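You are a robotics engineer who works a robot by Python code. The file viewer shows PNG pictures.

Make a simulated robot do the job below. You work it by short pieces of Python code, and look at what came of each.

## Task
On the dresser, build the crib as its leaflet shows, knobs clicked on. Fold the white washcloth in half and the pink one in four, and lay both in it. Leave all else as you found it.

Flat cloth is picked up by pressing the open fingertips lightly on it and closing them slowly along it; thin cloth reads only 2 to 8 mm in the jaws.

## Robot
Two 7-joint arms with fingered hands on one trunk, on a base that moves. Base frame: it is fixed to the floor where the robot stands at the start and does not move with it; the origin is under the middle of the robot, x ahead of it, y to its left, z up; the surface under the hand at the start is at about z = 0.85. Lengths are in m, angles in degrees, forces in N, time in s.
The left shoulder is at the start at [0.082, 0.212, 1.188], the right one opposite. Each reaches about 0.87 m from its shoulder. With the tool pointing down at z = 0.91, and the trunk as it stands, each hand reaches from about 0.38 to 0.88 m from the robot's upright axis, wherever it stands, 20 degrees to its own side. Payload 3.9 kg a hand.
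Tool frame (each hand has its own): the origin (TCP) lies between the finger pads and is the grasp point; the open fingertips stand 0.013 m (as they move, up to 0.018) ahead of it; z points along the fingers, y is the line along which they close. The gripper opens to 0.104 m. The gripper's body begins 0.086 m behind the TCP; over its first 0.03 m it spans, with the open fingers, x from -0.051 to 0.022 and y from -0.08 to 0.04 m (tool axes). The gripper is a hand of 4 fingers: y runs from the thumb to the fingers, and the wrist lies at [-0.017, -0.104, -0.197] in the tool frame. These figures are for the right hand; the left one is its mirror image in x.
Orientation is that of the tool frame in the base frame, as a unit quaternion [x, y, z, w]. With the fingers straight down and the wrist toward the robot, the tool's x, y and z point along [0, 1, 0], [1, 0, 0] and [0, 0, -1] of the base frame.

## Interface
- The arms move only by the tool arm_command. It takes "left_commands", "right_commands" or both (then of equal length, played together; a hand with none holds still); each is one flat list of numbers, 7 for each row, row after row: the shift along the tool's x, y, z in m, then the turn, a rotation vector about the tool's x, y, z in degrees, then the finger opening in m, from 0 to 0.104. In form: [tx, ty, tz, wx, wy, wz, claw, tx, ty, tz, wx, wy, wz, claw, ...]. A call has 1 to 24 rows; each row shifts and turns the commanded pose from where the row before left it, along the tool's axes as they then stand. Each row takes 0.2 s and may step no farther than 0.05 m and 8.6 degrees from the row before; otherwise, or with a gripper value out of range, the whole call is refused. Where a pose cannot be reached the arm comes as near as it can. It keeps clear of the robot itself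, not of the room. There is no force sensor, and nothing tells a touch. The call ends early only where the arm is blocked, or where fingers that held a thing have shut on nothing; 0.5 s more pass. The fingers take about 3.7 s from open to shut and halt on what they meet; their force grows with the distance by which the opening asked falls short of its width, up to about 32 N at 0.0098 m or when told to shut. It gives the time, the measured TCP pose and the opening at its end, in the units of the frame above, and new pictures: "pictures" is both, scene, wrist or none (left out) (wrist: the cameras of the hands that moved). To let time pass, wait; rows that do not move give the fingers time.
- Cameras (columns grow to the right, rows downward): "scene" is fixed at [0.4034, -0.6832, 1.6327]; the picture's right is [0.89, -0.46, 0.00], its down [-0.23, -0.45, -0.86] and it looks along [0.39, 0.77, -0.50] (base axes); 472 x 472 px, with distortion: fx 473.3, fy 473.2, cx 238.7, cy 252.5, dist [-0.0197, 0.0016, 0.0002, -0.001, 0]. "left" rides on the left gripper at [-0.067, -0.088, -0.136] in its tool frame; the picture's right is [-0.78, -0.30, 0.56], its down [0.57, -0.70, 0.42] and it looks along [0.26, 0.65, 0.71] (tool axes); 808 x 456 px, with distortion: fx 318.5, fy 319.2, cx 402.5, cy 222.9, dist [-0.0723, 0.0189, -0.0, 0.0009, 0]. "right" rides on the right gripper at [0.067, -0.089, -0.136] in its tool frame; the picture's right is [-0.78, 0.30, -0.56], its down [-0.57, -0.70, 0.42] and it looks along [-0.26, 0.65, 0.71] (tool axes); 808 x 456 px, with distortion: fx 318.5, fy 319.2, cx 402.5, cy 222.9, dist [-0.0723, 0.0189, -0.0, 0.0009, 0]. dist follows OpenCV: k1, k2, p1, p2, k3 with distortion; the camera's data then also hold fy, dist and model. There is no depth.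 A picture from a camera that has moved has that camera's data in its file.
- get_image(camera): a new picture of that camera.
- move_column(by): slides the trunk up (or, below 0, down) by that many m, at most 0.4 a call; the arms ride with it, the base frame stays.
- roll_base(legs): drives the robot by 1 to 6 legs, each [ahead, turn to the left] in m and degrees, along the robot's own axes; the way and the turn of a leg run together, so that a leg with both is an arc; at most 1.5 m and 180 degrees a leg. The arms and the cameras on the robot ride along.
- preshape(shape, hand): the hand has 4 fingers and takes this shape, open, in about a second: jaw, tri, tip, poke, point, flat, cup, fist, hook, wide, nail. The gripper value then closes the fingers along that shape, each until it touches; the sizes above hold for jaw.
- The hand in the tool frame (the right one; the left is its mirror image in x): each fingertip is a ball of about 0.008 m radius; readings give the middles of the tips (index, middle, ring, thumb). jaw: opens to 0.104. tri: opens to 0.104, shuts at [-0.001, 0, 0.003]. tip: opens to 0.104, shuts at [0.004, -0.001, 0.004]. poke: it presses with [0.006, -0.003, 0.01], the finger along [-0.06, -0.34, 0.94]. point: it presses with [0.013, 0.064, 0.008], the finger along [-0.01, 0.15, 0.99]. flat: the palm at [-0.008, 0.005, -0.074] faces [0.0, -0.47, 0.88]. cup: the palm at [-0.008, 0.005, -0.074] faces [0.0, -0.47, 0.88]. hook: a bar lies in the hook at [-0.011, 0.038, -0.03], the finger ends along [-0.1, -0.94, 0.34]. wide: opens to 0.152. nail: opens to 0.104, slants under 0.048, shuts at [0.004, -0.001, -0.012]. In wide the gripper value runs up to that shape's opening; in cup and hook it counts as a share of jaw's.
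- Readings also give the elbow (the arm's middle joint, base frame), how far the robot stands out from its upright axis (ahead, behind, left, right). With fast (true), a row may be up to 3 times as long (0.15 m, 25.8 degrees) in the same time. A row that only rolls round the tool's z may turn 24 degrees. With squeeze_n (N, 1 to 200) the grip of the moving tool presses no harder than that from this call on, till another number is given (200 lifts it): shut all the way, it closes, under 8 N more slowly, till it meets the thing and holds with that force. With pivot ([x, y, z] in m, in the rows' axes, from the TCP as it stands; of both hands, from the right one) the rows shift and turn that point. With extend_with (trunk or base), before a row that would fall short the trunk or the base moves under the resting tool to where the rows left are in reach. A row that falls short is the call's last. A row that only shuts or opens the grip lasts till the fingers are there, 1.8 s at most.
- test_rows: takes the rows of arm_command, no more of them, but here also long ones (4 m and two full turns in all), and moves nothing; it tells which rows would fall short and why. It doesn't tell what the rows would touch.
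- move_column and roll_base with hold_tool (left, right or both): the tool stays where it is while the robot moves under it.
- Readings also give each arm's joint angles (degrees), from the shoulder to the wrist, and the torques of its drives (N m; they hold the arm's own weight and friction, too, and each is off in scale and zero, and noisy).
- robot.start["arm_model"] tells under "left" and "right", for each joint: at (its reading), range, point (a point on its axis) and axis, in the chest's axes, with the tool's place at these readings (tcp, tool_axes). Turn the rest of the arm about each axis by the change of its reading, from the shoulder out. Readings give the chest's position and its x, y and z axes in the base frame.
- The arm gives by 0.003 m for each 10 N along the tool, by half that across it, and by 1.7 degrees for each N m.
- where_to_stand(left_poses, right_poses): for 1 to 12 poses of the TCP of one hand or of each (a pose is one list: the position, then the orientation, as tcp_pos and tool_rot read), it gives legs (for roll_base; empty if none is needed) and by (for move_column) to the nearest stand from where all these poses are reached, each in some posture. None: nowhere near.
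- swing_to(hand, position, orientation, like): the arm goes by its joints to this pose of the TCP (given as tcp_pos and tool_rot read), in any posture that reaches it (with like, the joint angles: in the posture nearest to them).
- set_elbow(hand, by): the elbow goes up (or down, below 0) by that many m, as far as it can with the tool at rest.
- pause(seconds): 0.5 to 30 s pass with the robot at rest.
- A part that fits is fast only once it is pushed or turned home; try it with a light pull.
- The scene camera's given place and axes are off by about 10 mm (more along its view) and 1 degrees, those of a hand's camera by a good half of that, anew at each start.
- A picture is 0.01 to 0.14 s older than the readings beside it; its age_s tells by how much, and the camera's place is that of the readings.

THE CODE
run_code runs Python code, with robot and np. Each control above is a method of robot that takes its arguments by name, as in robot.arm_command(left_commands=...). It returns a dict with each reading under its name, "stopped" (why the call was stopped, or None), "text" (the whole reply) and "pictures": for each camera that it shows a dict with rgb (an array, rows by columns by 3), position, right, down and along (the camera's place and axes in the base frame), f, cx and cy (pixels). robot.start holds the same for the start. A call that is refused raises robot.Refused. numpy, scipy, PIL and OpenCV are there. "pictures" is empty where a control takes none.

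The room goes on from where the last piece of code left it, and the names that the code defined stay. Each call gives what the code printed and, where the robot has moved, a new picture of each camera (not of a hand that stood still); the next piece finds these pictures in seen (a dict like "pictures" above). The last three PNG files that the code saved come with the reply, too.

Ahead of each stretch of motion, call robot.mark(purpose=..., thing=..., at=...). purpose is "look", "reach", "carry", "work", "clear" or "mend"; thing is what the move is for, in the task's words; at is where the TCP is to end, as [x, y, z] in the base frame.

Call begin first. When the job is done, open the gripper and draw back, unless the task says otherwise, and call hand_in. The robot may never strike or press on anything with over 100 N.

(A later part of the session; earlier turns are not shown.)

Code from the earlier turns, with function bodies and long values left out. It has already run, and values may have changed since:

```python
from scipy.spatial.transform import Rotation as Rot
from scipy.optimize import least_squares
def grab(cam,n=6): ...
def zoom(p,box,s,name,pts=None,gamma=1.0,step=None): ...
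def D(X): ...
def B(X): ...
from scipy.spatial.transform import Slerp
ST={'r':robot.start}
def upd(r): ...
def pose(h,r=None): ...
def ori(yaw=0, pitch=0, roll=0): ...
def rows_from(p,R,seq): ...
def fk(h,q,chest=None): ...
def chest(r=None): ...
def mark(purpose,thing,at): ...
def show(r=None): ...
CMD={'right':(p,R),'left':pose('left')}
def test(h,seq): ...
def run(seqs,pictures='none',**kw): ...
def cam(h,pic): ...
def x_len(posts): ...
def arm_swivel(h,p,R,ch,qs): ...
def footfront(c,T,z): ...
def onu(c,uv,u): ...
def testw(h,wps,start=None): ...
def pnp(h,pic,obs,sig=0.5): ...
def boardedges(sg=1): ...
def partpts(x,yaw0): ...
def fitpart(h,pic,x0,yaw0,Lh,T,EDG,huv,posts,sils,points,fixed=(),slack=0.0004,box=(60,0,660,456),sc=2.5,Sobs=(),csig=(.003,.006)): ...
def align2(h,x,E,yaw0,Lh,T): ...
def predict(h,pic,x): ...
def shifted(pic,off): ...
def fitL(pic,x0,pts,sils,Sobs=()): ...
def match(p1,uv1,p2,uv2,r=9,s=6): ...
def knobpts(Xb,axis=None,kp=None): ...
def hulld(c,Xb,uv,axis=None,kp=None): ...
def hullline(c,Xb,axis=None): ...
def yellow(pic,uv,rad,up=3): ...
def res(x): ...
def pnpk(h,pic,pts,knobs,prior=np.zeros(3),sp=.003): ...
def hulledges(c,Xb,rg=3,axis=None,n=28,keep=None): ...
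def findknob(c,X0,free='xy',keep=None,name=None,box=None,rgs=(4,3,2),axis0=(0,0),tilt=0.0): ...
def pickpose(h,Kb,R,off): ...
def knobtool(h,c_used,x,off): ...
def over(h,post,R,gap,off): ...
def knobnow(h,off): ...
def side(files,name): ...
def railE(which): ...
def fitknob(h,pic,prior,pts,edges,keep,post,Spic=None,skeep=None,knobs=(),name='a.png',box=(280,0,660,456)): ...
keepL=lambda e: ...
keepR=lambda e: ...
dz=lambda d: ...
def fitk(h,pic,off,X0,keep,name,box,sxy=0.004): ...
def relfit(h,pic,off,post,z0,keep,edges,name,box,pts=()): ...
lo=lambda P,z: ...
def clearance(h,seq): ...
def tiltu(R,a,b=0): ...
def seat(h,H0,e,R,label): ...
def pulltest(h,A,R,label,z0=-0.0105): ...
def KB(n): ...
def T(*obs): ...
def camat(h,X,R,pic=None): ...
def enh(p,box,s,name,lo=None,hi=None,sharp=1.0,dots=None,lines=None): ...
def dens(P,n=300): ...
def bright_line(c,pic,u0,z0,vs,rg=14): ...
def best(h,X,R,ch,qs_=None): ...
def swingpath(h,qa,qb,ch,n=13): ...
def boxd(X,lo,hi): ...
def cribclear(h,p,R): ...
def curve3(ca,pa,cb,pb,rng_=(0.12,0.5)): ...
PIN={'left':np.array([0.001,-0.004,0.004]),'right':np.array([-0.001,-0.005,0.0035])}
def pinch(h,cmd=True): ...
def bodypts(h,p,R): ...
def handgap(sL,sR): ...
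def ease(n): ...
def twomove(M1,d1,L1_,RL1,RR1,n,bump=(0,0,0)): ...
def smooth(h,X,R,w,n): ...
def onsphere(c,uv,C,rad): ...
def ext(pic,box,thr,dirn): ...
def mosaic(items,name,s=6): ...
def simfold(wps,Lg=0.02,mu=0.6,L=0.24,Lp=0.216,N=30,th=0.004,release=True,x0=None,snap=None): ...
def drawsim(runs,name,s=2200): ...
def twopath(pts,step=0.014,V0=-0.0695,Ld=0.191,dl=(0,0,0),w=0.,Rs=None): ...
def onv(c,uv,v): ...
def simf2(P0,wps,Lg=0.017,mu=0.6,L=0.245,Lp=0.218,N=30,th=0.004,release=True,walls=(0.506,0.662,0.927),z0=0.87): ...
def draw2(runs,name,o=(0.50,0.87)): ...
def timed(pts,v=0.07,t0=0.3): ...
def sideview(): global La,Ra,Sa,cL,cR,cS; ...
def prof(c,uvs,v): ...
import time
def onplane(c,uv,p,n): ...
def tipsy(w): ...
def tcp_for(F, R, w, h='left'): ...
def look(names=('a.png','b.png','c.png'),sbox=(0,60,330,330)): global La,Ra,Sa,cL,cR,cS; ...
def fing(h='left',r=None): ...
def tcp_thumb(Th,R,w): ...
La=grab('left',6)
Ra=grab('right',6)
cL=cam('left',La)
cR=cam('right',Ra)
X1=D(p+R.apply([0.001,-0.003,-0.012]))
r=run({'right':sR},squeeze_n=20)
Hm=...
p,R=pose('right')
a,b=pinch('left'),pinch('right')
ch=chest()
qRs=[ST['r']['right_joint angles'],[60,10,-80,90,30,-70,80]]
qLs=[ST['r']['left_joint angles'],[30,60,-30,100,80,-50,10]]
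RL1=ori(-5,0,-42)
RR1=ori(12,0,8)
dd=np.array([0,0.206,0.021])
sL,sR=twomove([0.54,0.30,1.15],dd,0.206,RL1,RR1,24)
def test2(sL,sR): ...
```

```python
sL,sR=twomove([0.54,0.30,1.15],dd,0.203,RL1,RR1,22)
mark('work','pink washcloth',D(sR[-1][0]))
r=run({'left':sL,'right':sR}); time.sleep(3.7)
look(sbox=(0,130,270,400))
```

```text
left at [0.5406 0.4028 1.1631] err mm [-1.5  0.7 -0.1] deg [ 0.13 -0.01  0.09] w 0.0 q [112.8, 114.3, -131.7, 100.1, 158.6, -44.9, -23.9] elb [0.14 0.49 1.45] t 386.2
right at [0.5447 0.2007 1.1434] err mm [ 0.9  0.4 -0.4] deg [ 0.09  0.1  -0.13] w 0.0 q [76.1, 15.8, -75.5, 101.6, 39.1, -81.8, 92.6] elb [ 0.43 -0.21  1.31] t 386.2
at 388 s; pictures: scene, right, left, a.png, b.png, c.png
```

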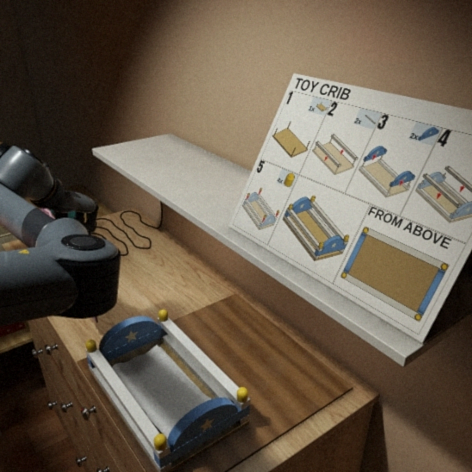

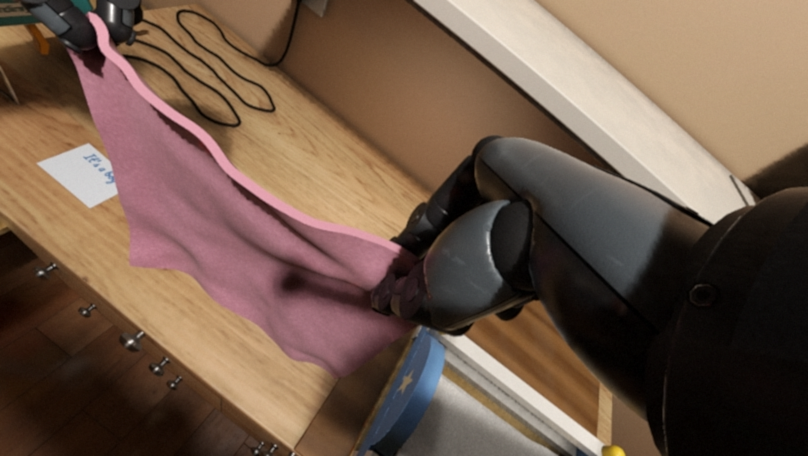

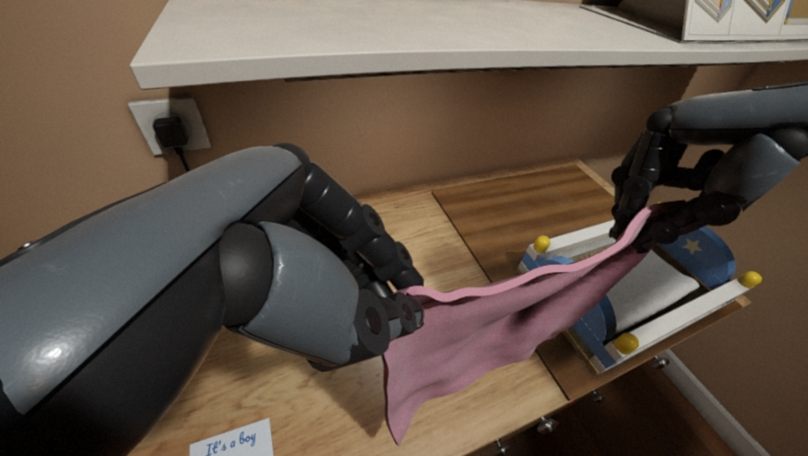

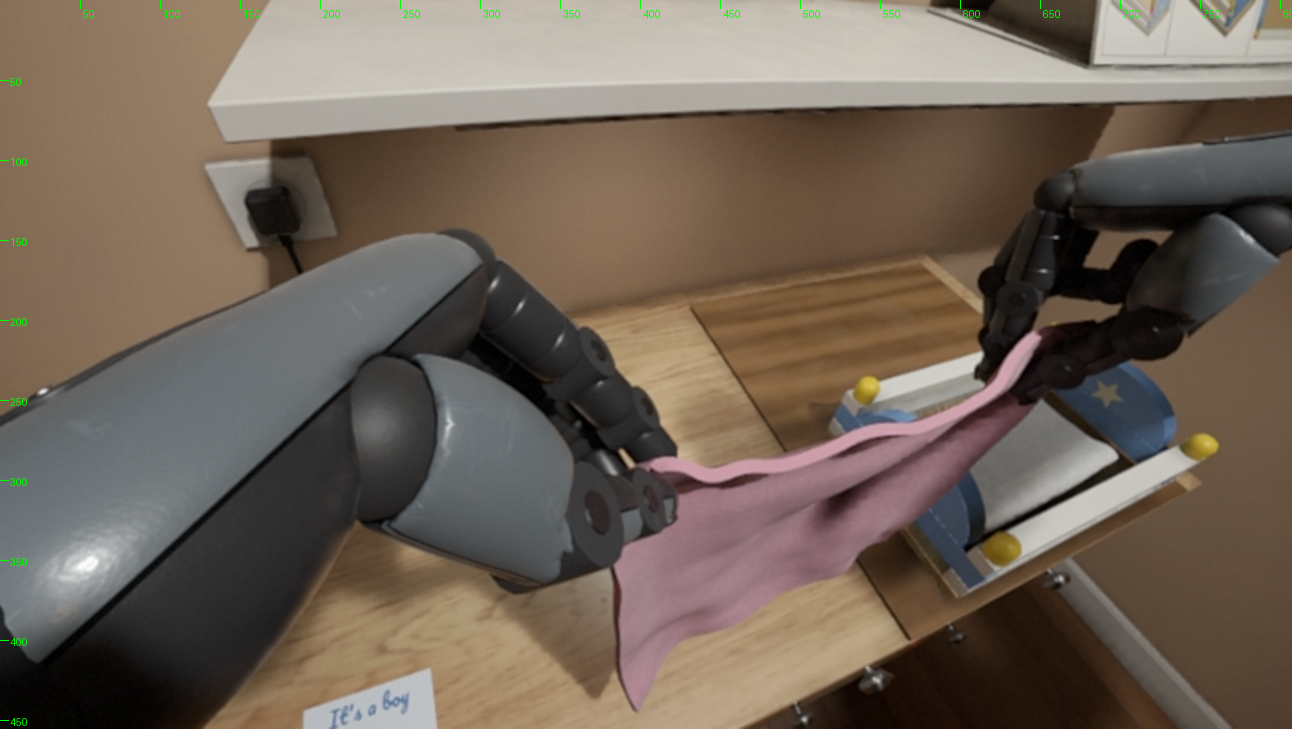

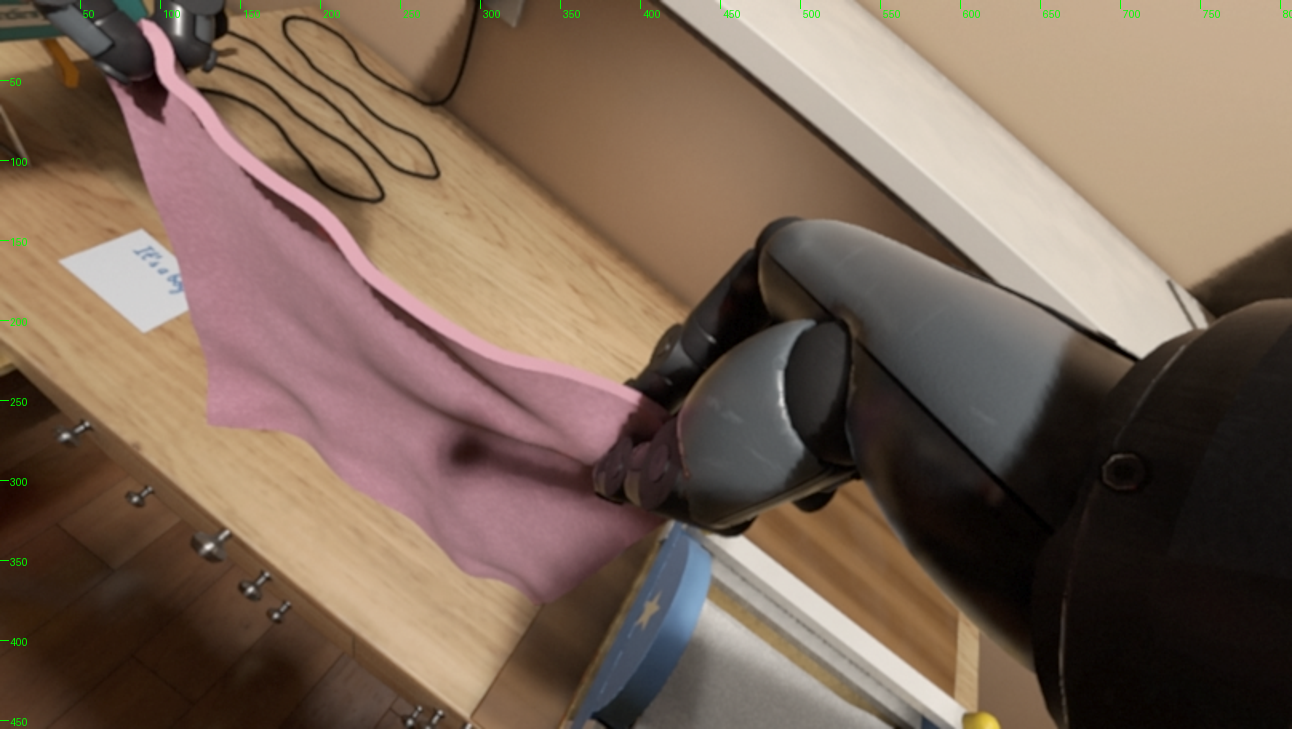

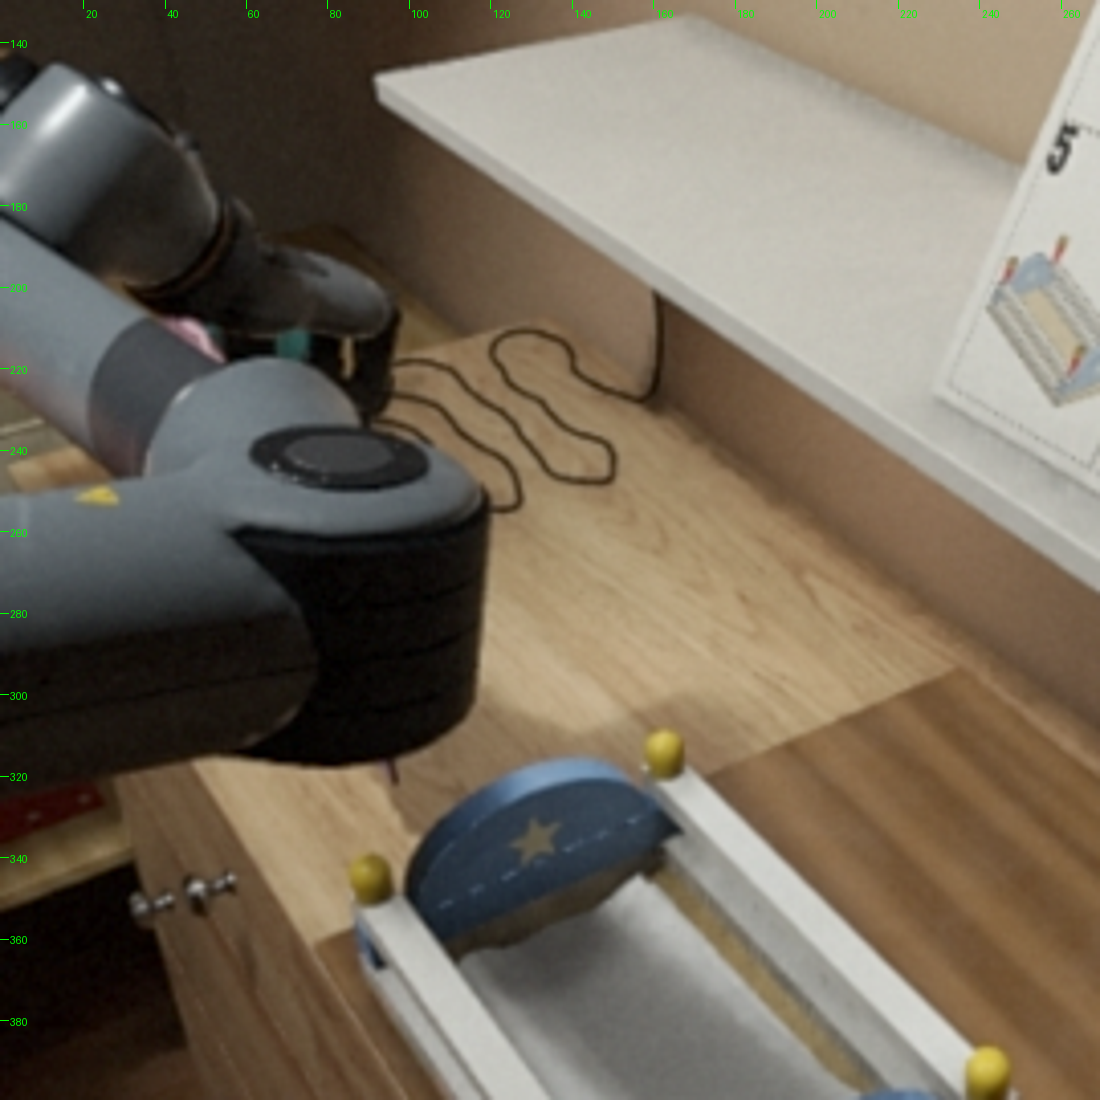

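```python
La=grab('left',6);Ra=grab('right',6);cL=cam('left',La);cR=cam('right',Ra)
zoom(La,(360,180,700,456),3.4,'a.png',gamma=.7); zoom(Ra,(40,0,450,400),2.8,'b.png',gamma=.7)
Dc=T((cL,(398,444)),(cR,(130,265))); Cc=T((cL,(560,333)),(cR,(339,378)))
print('bottom hem');Hb=curve3(cR,[(150,267),(185,273),(215,302),(255,325),(290,358),(315,363),(337,377)],cL,[(398,444),(415,410),(425,401),(460,391),(500,366),(525,359),(545,339),(565,330)],rng_=(0.3,0.5))
print('top hem');Ht=curve3(cR,[(93,17),(103,50),(130,78),(160,105),(205,136),(232,174),(290,211),(330,226),(370,237),(400,249)],cL,[(405,290),(425,291),(445,298),(500,288),(545,270),(580,266),(620,245),(640,218),(650,208)],rng_=(0.1,0.35))
print(np.linalg.norm(np.diff(Ht,axis=0),axis=1).sum(),np.linalg.norm(np.diff(Hb,axis=0),axis=1).sum(),pinch('left',False),pinch('right',False),D(cL['position']),D(cR['position']))
```

```text
[0.5036 0.3944 0.9361] [[0.5, 2.0], [1.8, -1.2]]
[0.5369 0.1673 0.9567] [[0.0, 0.1], [0.1, -0.1]]
bottom hem
(150, 267) [0.5131 0.3844 0.9282] 0.1
(185, 273) [0.5314 0.3596 0.921 ] 0.0
(215, 302) [0.5483 0.3378 0.8291] 0.1
(255, 325) [0.534  0.2668 0.9277] 0.0
(290, 358) [0.5542 0.2151 0.8218] 0.0
(315, 363) [0.537  0.1942 0.9452] 0.1
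(337, 377) [0.5437 0.165  0.9288] 0.0
top hem
(93, 17) [0.5029 0.3329 1.2134] 0.2
(103, 50) [0.5167 0.3606 1.1805] 3.6
(130, 78) [0.5207 0.3538 1.1704] 4.2
(160, 105) [0.5268 0.3453 1.159 ] 2.3
(205, 136) [0.5224 0.3108 1.1704] 0.1
(232, 174) [0.5458 0.3169 1.1191] 0.3
(290, 211) [0.5262 0.2629 1.161 ] 0.2
(330, 226) [0.529  0.2436 1.1682] 0.2
(370, 237) [0.5354 0.2264 1.172 ] 0.2
(400, 249) [0.54   0.2121 1.1733] 0.1
0.2924211361576155 0.5301370814481138 [0.53848294 0.4016986  1.16019849] [0.54090894 0.19946552 1.13930429] [0.46277271 0.44656338 1.30487208] [0.44825847 0.22285175 1.28966924]
at 388 s; pictures: a.png, b.png
```

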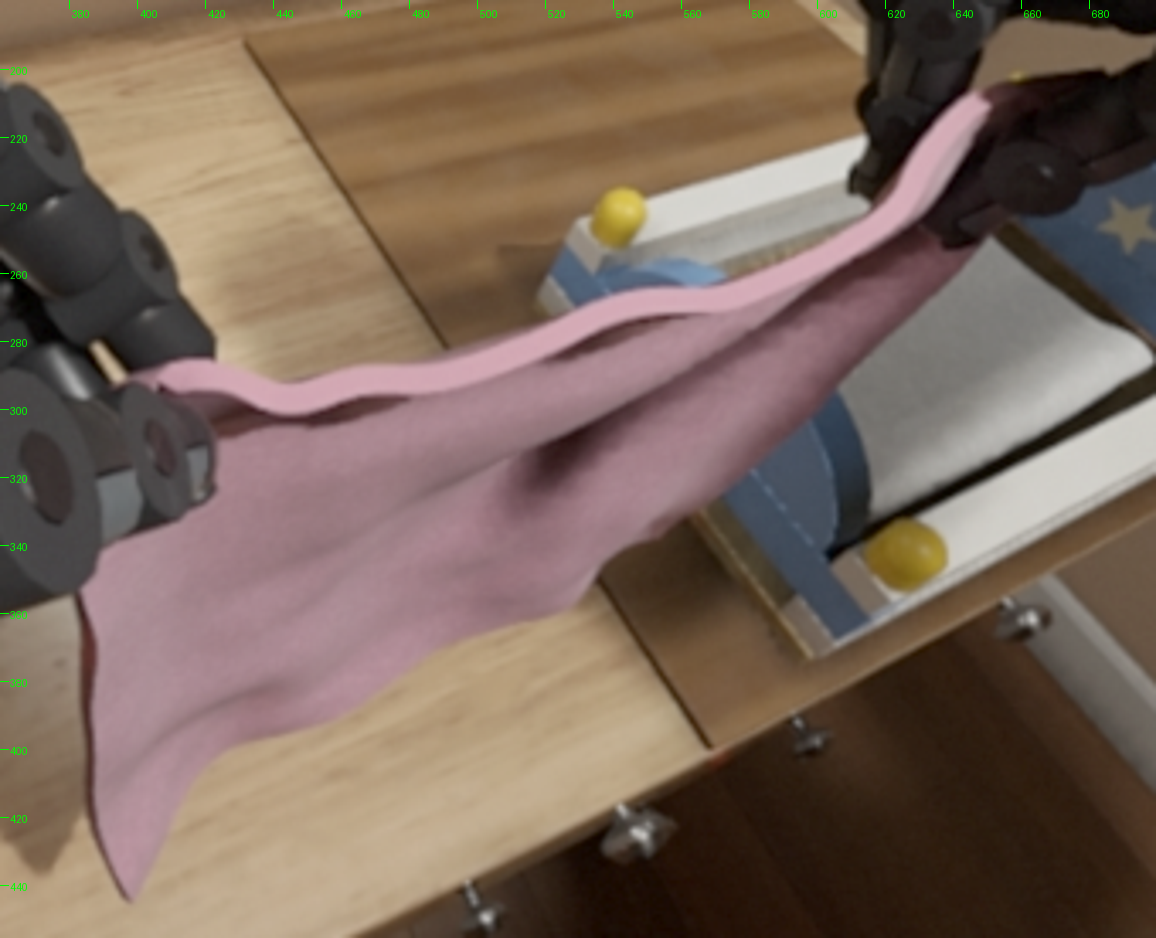

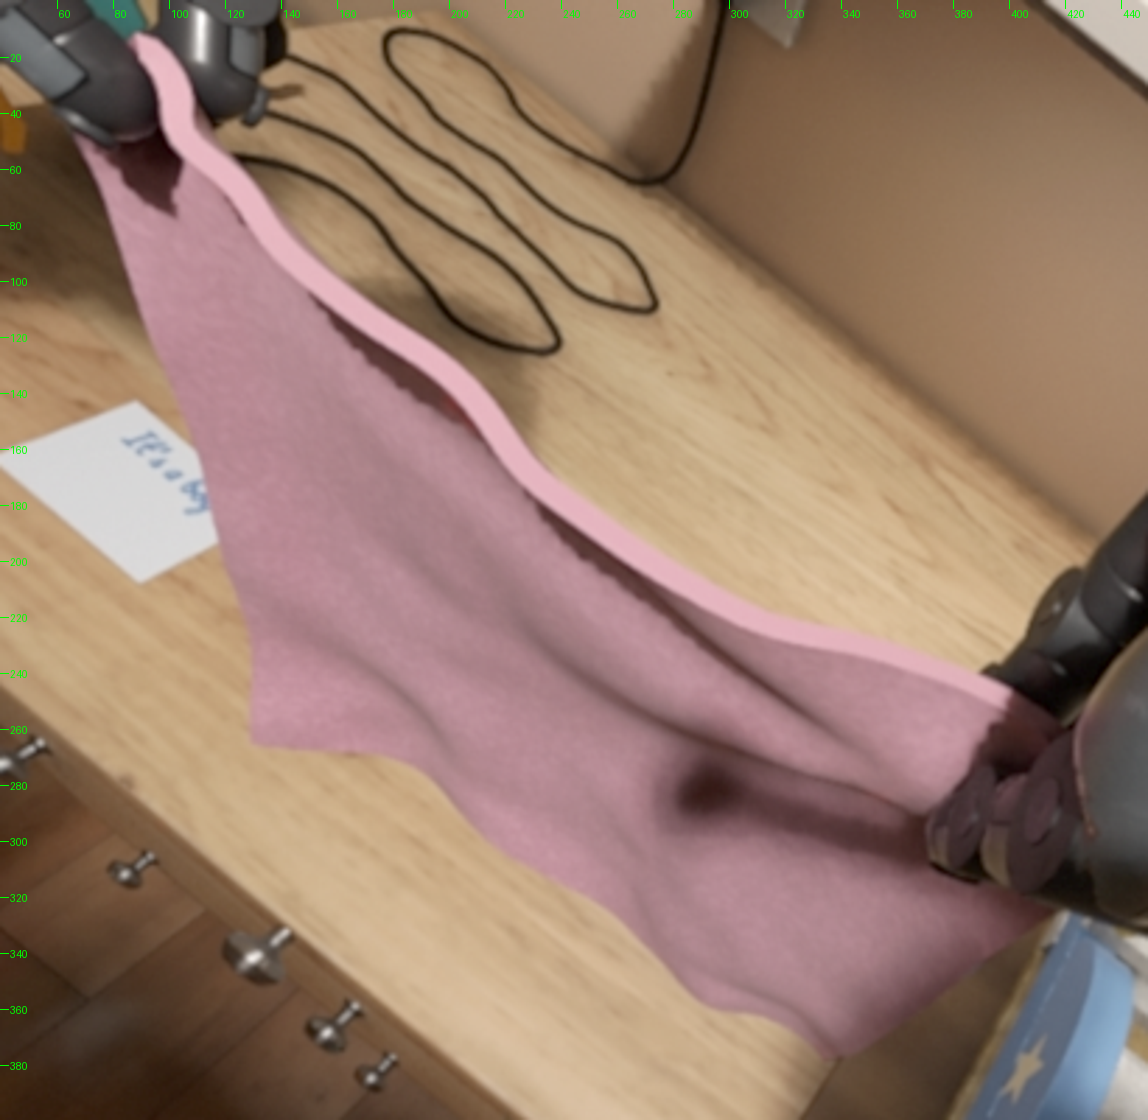

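```python
PTS1=[(0.510,1.105),(0.495,1.082),(0.503,1.068),(0.535,1.056),(0.567,1.034),(0.595,1.0),(0.612,0.965)]
sL,sR=twopath(PTS1,step=0.011,V0=0.303,Ld=0.208,dl=np.array([0,0,0.028]))
print(len(sL),handgap(sL,sR),clearance('left',sL),clearance('right',sR)); print(test2(sL,sR))
print(test('left',sL));print(test('right',sR))
```

```text
24 0.16 0.103 0.094
left hand would fall short: row 10, 11, 12, 13, 14, 15, 16, 17, 18, 19, 20, 21, 22, 23, 24 (row 10: joint 3, 5 at its end (1 is at the shoulder); short by 0.007 m and 0.0 degrees; another posture of the arm reaches the last pose; with extend_with the robot looks for a place from which the rows are i
left hand would fall short: row 10, 11, 12, 13, 14, 15, 16, 17, 18, 19, 20, 21, 22, 23, 24 (row 10: joint 3, 5 at its end (1 is at the shoulder); short by 0.007 m and 0.0 degrees; another posture of the arm reaches the last pose; with extend_with the robot looks for a place from which the rows are in reach)
every row is in reach
at 388 s; pictures: scene
```

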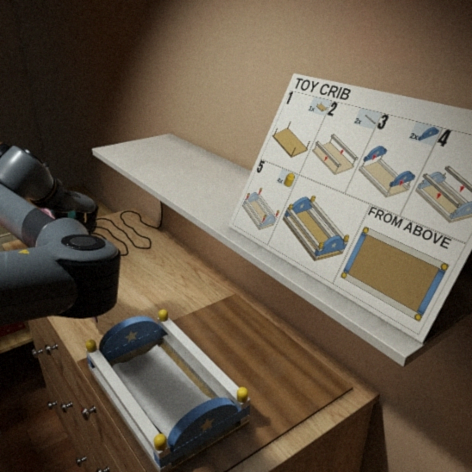

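```python
mark('work','pink washcloth',D(CMD['left'][0]))
r=upd(robot.set_elbow(hand='left',by=-0.24)); print(r['text'].split('\n')[0][:200]); show()
print(D(pose('left')[0]-CMD['left'][0]))
sL,sR=twopath(PTS1,step=0.011,V0=0.303,Ld=0.208,dl=np.array([0,0,0.028]))
print(test2(sL,sR))
```

```text
time: 388.7
left [0.5404 0.4031 1.163 ] ypr [ -4.91  -0.   -41.87] w 0.0 q [121.1, 115.1, -139.2, 99.9, 156.6, -45.2, -22.6] elb [0.139 0.488 1.446]
right [0.5446 0.201  1.1439] ypr [11.86 -0.02  8.17] w 0.0 q [76.2, 15.8, -75.4, 101.6, 39.2, -81.9, 92.6] elb [ 0.428 -0.213  1.306]
t 388.7 base [ 0.062 -0.012] -0.22 chest [ 0.057 -0.01   1.36 ] stopped None
[-0.00166361  0.00104911 -0.0001923 ]
left hand would fall short: row 10, 11, 12, 13, 14, 15, 16, 17, 18, 19, 20, 21, 22, 23, 24 (row 10: joint 3, 5 at its end (1 is at the shoulder); short by 0.007 m and 0.0 degrees; another posture of the arm reaches the last pose; with extend_with the robot looks for a place from which the rows are i
at 389 s; pictures: scene
```

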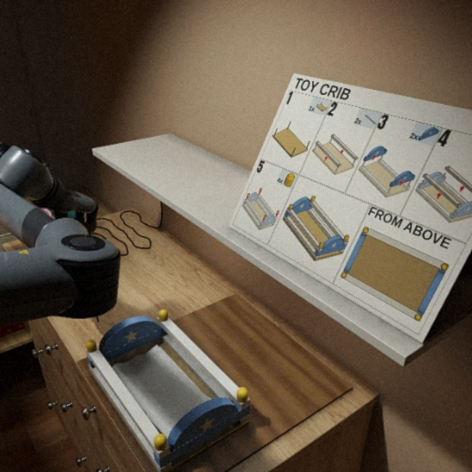

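```python
print(r['text'][:900])
def selfmotion(h,p,R,q0,ch,j=2,vals=None):
    q=np.array(q0,float); out=[]
    for v in vals:
        idx=[i for i in range(7) if i!=j]
        def f(x):
            qq=q.copy(); qq[idx]=x; qq[j]=v; pp,RR,_=fk(h,qq,ch); return np.r_[(pp-p)*100,(RR*R.inv()).as_rotvec()*20]
        s=least_squares(f,q[idx]); q[idx]=s.x; q[j]=v; out.append((q.copy(),np.linalg.norm(s.fun),D(fk(h,q,ch)[2][3])))
    return out
ch=chest(); q0=ST['r']['left_joint angles']; p,R,_=fk('left',q0,ch)
for q,e,el in selfmotion('left',p,R,q0,ch,2,np.arange(-140,70,10)): print(q.round(0),round(e,2),el.round(3))
```

```text
time: 388.7
left_tcp_pos: [0.4612, 0.4918, 1.163]
left_tool_rot: [0.63, 0.69, -0.241, 0.264]
left_gripper_width: 0.0
left_shape: tri
left_fingertips: [[-0.0061, 0.0054, 0.0039], [0.0111, 0.0052, 0.0029], [0.0295, -0.0037, -0.0649], [-0.0003, -0.0099, 0.0028]]
left_joint angles: [121.1, 115.1, -139.2, 99.9, 156.6, -45.2, -22.6]
left_joint torques: [10.96, -7.08, 12.81, -0.19, 0.2, 0.31, -0.1]
left_elbow: [0.0511, 0.5052, 1.4461]
left hand out of reach, approached as far as the arm can: row 1
right_tcp_pos: [0.5008, 0.2936, 1.1439]
right_tool_rot: [0.558, 0.827, 0.04, -0.059]
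right_gripper_width: 0.0
right_shape: tri
right_fingertips: [[0.0076, 0.0037, 0.0056], [-0.0109, 0.0016, 0.0037], [-0.0298, -0.0048, -0.0653], [-0.0001, -0.0094, 0.0023]]
right_joint angles: [76.2, 15.8, -75.4, 101.6, 39.2, -81.9, 92.6]
right_joint torques: [16.54, 2.14, 9.87, 2.02, -1.36, 0.25, 0.06]
right_elbow: [0.
[ 122.  115. -140.  100.  156.  -45.  -22.] 0.0 [0.139 0.489 1.446]
[ 111.  114. -130.  100.  159.  -45.  -24.] 0.0 [0.141 0.488 1.45 ]
[ 101.  114. -120.  100.  161.  -45.  -25.] 0.0 [0.143 0.487 1.453]
[  90.  113. -110.  100.  162.  -45.  -25.] 0.0 [0.144 0.487 1.455]
[  80.  113. -100.  101.  164.  -45.  -26.] 0.0 [0.145 0.487 1.457]
[ 70. 113. -90. 100. 165. -45. -26.] 0.0 [0.146 0.486 1.458]
[ 60. 113. -80. 100. 166. -45. -27.] 0.0 [0.147 0.486 1.46 ]
[ 50. 113. -70. 100. 168. -45. -27.] 0.0 [0.148 0.485 1.461]
[ 39. 113. -60.  99. 169. -45. -28.] 0.0 [0.149 0.485 1.462]
[ 29. 113. -50.  99. 170. -45. -28.] 0.0 [0.15  0.484 1.463]
[ 19. 114. -40.  98. 172. -45. -29.] 0.0 [0.151 0.483 1.465]
[  8. 114. -30.  97. 173. -45. -30.] 0.0 [0.153 0.482 1.467]
[ -3. 115. -20.  96. 175. -45. -31.] 0.0 [0.156 0.48  1.47 ]
[-14. 117. -10.  95. 179. -45. -33.] 0.0 [0.161 0.476 1.477]
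[-31. 124.   0.  90. 192. -47. -42.] 0.16 [0.184 0.461 1.497]
[-32. 113.  10.  92. 173. -47. -29.] 0.62 [0.159 0.482 1.46 ]
[-28.  94.  20. 100. 142. -49.  -9.] 0.19 [0.116 0.502 1.385]
[-46. 105.  30.  96. 160. -45. -21.] 0.0 [0.134 0.492 1.437]
[-58. 107.  40.  94. 163. -45. -23.] 0.0 [0.14  0.488 1.446]
[-69. 108.  50.  93. 165. -45. -25.] 0.0 [0.142 0.487 1.45 ]
[-79. 109.  60.  93. 165. -45. -25.] 0.0 [0.144 0.486 1.453]
at 389 s; pictures: none, as the robot has not moved
```

```python
for yaw,pit,roll in ((-5,0,-32),(-5,0,-25),(-5,0,-15),(10,0,-30),(15,0,-25),(-5,15,-30),(10,15,-25),(20,10,-35)):
    sL,sR=twopath(PTS1,step=0.012,V0=0.303,Ld=0.208,dl=np.array([0,0,0.028]))
    # left hand turns during the first 7 rows
    sl=Slerp([0,1],Rot.concatenate([CMD['left'][1],ori(yaw,pit,roll)])); s2=[]
    for i,(p,R,w) in enumerate(sL):
        Rn=sl(min(1,(i+1)/6)); s2.append((p+R.apply(PIN['left'])-Rn.apply(PIN['left']),Rn,w))
    print((yaw,pit,roll),len(s2),test('left',s2)[:170])
```

```text
(-5, 0, -32) 22 every row is in reach
(-5, 0, -25) 22 every row is in reach
(-5, 0, -15) 22 every row is in reach
(10, 0, -30) 22 every row is in reach
(15, 0, -25) 22 every row is in reach
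(-5, 15, -30) 22 left hand would fall short: row 11, 12, 13, 14, 15, 16, 17, 18, 19, 20, 21, 22 (row 11: joint 3, 5 at its end (1 is at the shoulder); short by 0.014 m and 0.0 degrees; an
(10, 15, -25) 22 every row is in reach
(20, 10, -35) 22 every row is in reach
at 389 s; pictures: scene
```

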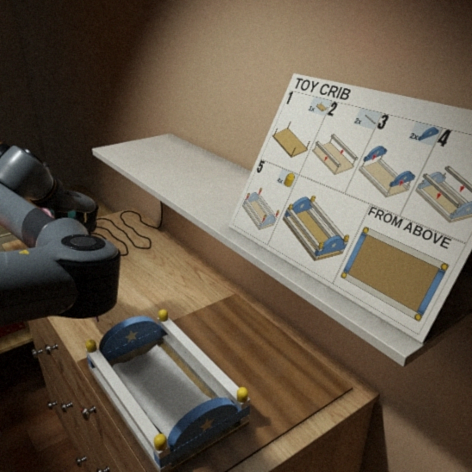

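```python
sL,sR=twopath([(0.512,1.112),(0.497,1.085)],step=0.008,V0=0.303,Ld=0.206,dl=np.array([0,0,0.028]),Rs=(ori(3,0,-28),CMD['right'][1]))
t=test2(sL,sR); print(len(sL),t)
if 'every' in t:
    mark('carry','pink washcloth',D(sR[-1][0]))
    r=run({'left':sL,'right':sR}); time.sleep(3.7)
    look(sbox=(0,130,270,400))
    sL,sR=twopath([(0.503,1.068),(0.535,1.056),(0.567,1.034),(0.595,1.0),(0.612,0.965)],step=0.011,V0=0.303,Ld=0.208,dl=np.array([0,0,0.028])); print(test2(sL,sR))
```

```text
10 every row is in reach
left at [0.4972 0.4071 1.1158] err mm [-1.8  0.4 -0.3] deg [0.   0.29 0.12] w 0.0 q [98.0, 127.5, -121.9, 123.5, 120.9, -27.2, 1.5] elb [0.07 0.48 1.44] t 391.6
right at [0.5019 0.2024 1.089 ] err mm [ 1.   1.1 -0.1] deg [ 0.17  0.18 -0.13] w 0.0 q [71.6, 14.2, -82.2, 105.0, 32.0, -82.0, 99.3] elb [ 0.42 -0.21  1.28] t 391.6
every row is in reach
at 392 s; pictures: scene, right, left, a.png, b.png, c.png
```

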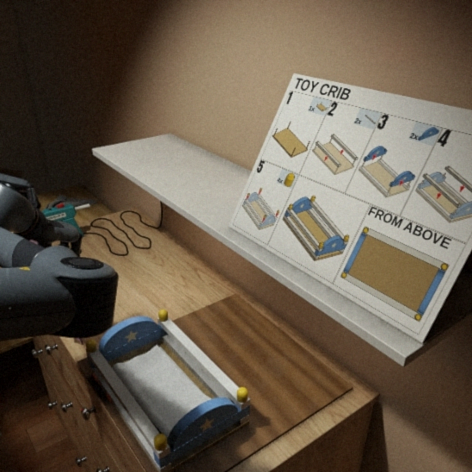

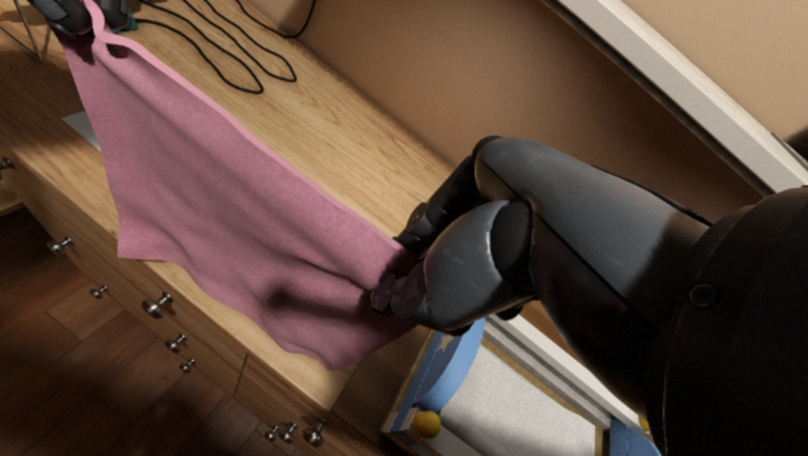

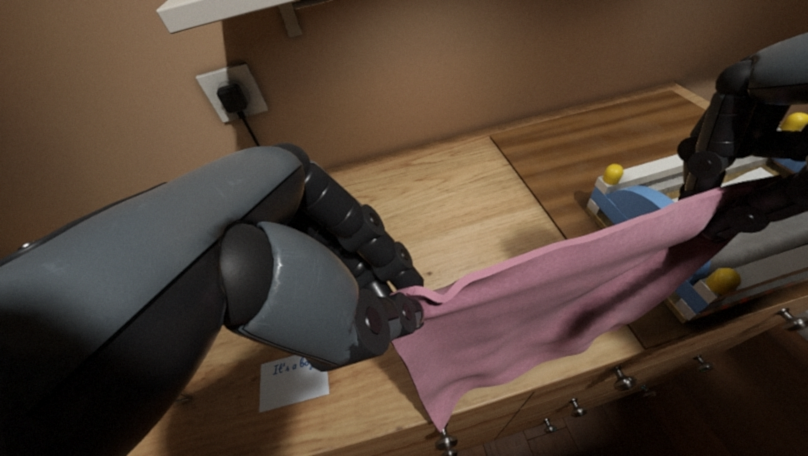

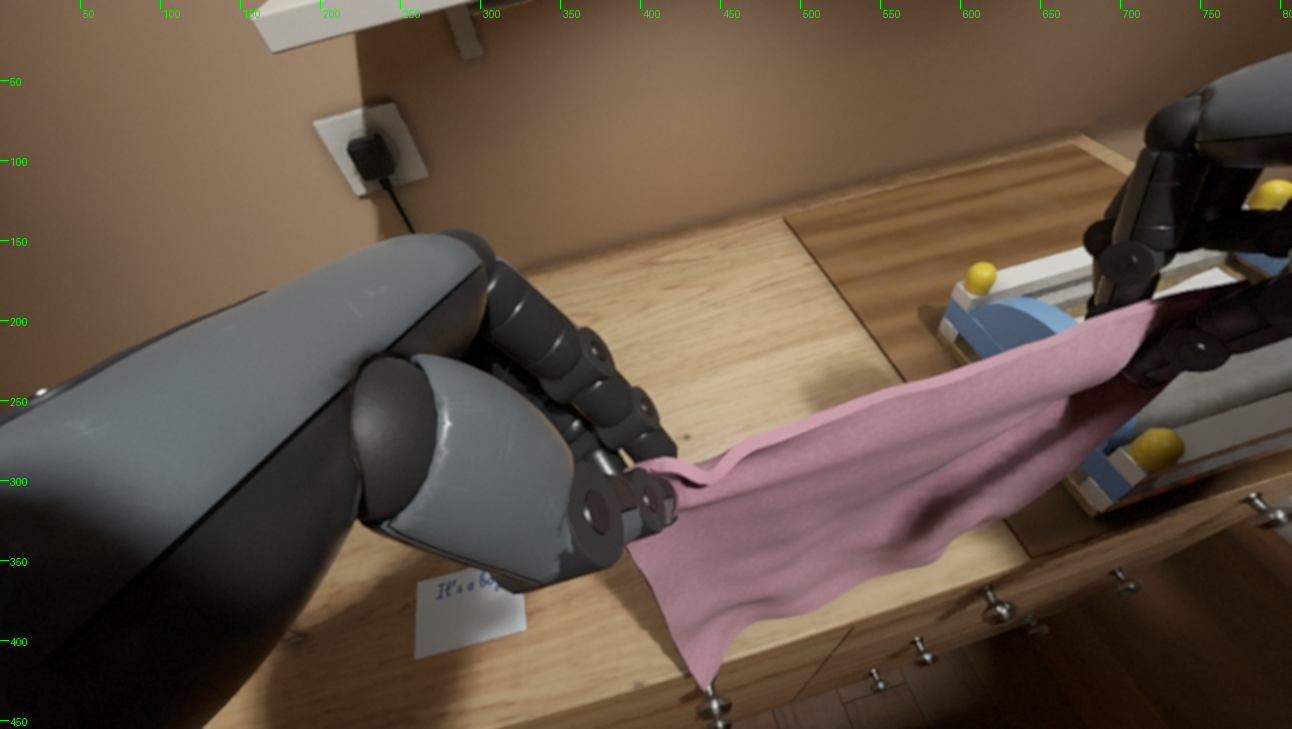

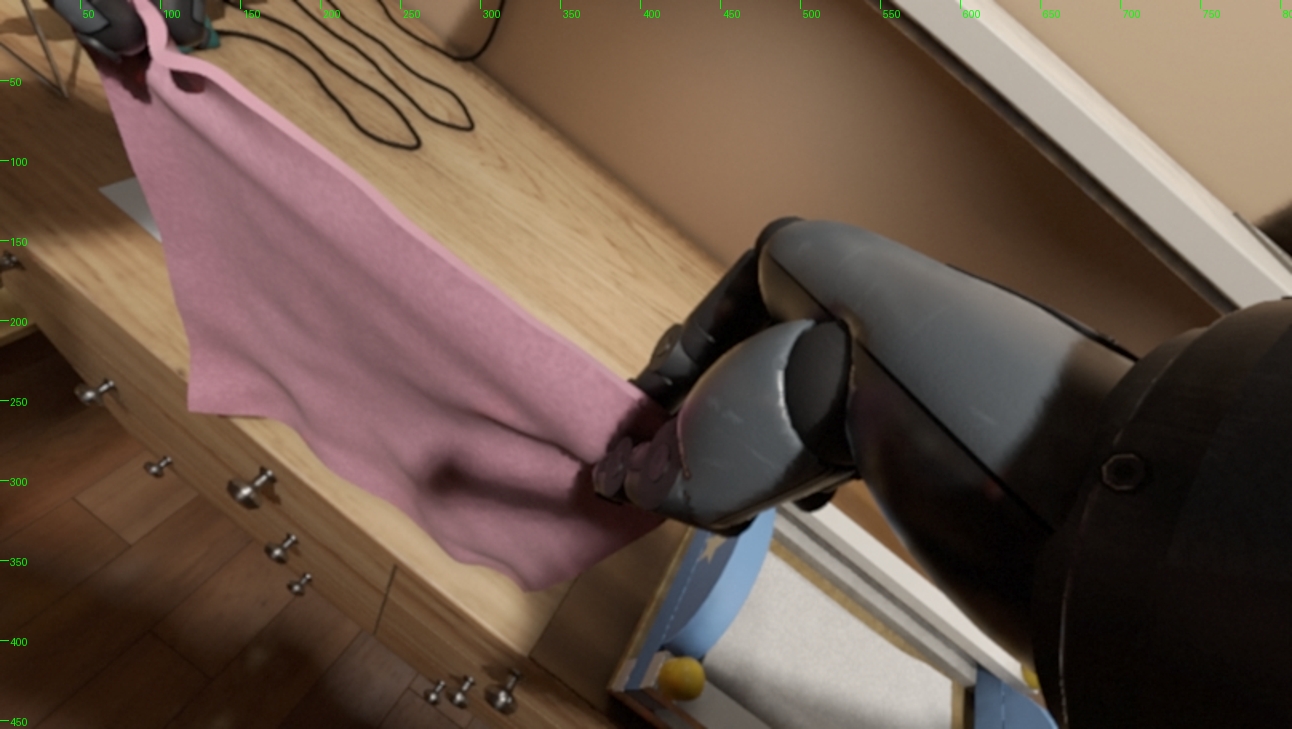

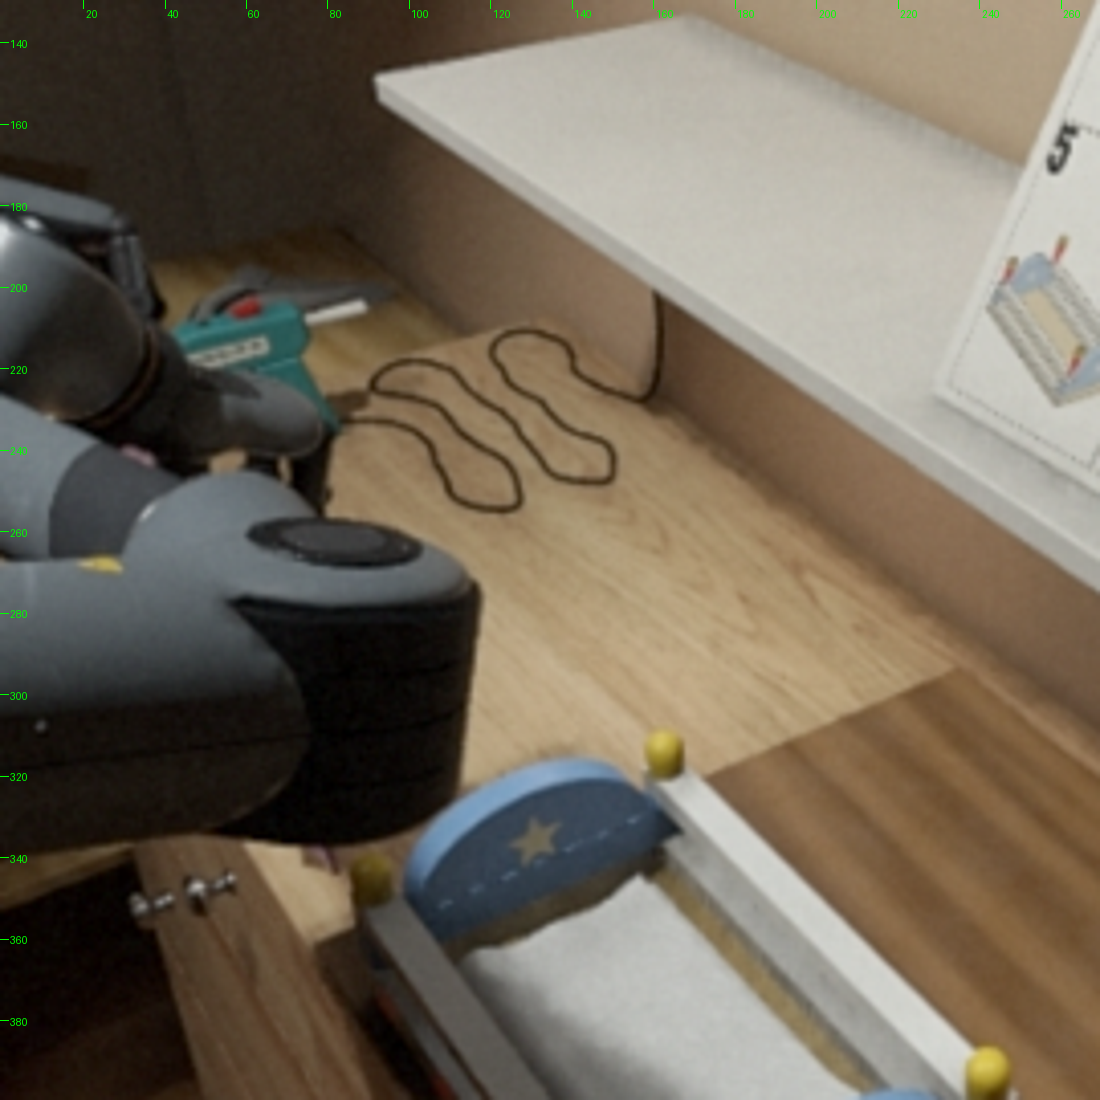

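```python
ch=chest(); q0=ST['r']['left_joint angles']; p,R,_=fk('left',q0,ch)
for q,e,el in selfmotion('left',p,R,q0,ch,2,np.arange(-140,-20,15)): print(q.round(0),round(e,2),el.round(3))
full=[(0.503,1.068),(0.535,1.056),(0.567,1.034),(0.595,1.0),(0.612,0.965),(0.603,0.94),(0.58,0.913),(0.555,0.893),(0.535,0.882)]
sL,sR=twopath(full,step=0.02,V0=0.303,Ld=0.206,dl=np.array([0,0,0.028])); print(len(sL),test2(sL,sR))
Dc=T((cL,(442,431)),(cR,(118,256))); 
Hb=curve3(cR,[(150,260),(175,263),(205,292),(250,319),(285,350),(305,355),(330,369)],cL,[(442,431),(455,405),(470,390),(505,383),(540,362),(580,352),(600,336),(630,323),(650,308)],rng_=(0.3,0.45))
```

```text
[ 121.  136. -140.  123.  106.  -35.    8.] 0.0 [0.053 0.479 1.39 ]
[ 102.  128. -125.  124.  119.  -28.    3.] 0.0 [0.071 0.481 1.434]
[  85.  125. -110.  123.  129.  -25.   -3.] 0.0 [0.084 0.479 1.457]
[ 69. 124. -95. 122. 138. -23.  -8.] 0.0 [0.095 0.476 1.473]
[ 53. 123. -80. 121. 147. -22. -15.] 0.0 [0.105 0.473 1.486]
[ 37. 124. -65. 119. 157. -21. -22.] 0.0 [0.116 0.468 1.498]
[ 20. 125. -50. 117. 170. -22. -31.] 0.0 [0.129 0.461 1.511]
[  2. 129. -35. 112. 187. -24. -44.] 0.0 [0.15  0.449 1.527]
16 every row is in reach
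[0.4574 0.4034 0.8951] [[0.4, 1.7], [1.7, -1.1]]
(150, 260) [0.4737 0.3894 0.8794] 0.2
(175, 263) [0.4854 0.3694 0.8839] 0.1
(205, 292) [0.4817 0.3254 0.8877] 2.4
(250, 319) [0.4981 0.2799 0.8491] 0.1
(285, 350) [0.5079 0.2283 0.7973] 1.2
(305, 355) [0.4966 0.2082 0.88  ] 0.2
(330, 369) [0.5005 0.1785 0.8817] 0.0
at 392 s; pictures: scene
```

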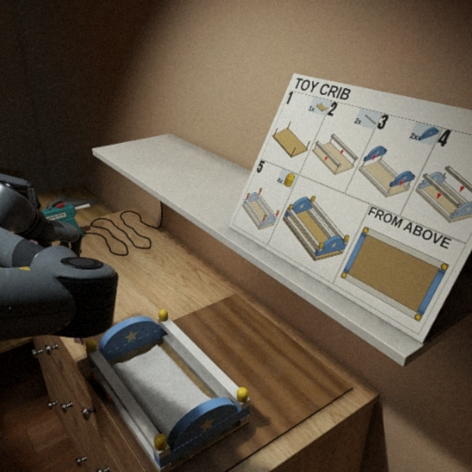

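```python
sL,sR=twopath([(0.499,1.067),(0.512,1.055),(0.541,1.044),(0.571,1.021),(0.596,0.989),(0.610,0.960)],step=0.011,V0=0.303,Ld=0.205,dl=np.array([0,0,0.028]))
t=test2(sL,sR); print(len(sL),t)
if 'every' in t:
    mark('work','pink washcloth',D(sR[-1][0]))
    r=run({'left':sL,'right':sR}); time.sleep(1)
    look(sbox=(0,180,270,400))
```

```text
18 every row is in reach
left at [0.6099 0.407  0.9898] err mm [-2.1  0.8 -1.3] deg [-0.02 -0.07  0.04] w 0.0 q [55.8, 90.1, -88.2, 90.6, 149.0, -17.4, -21.6] elb [0.24 0.48 1.39] t 396.3
right at [0.6138 0.2028 0.9641] err mm [-0.   1.1 -0. ] deg [ 0.17  0.18 -0.13] w 0.0 q [67.3, 6.0, -89.8, 71.2, 30.0, -56.0, 91.8] elb [ 0.4  -0.18  1.25] t 396.3
at 396 s; pictures: scene, right, left, a.png, b.png, c.png
```

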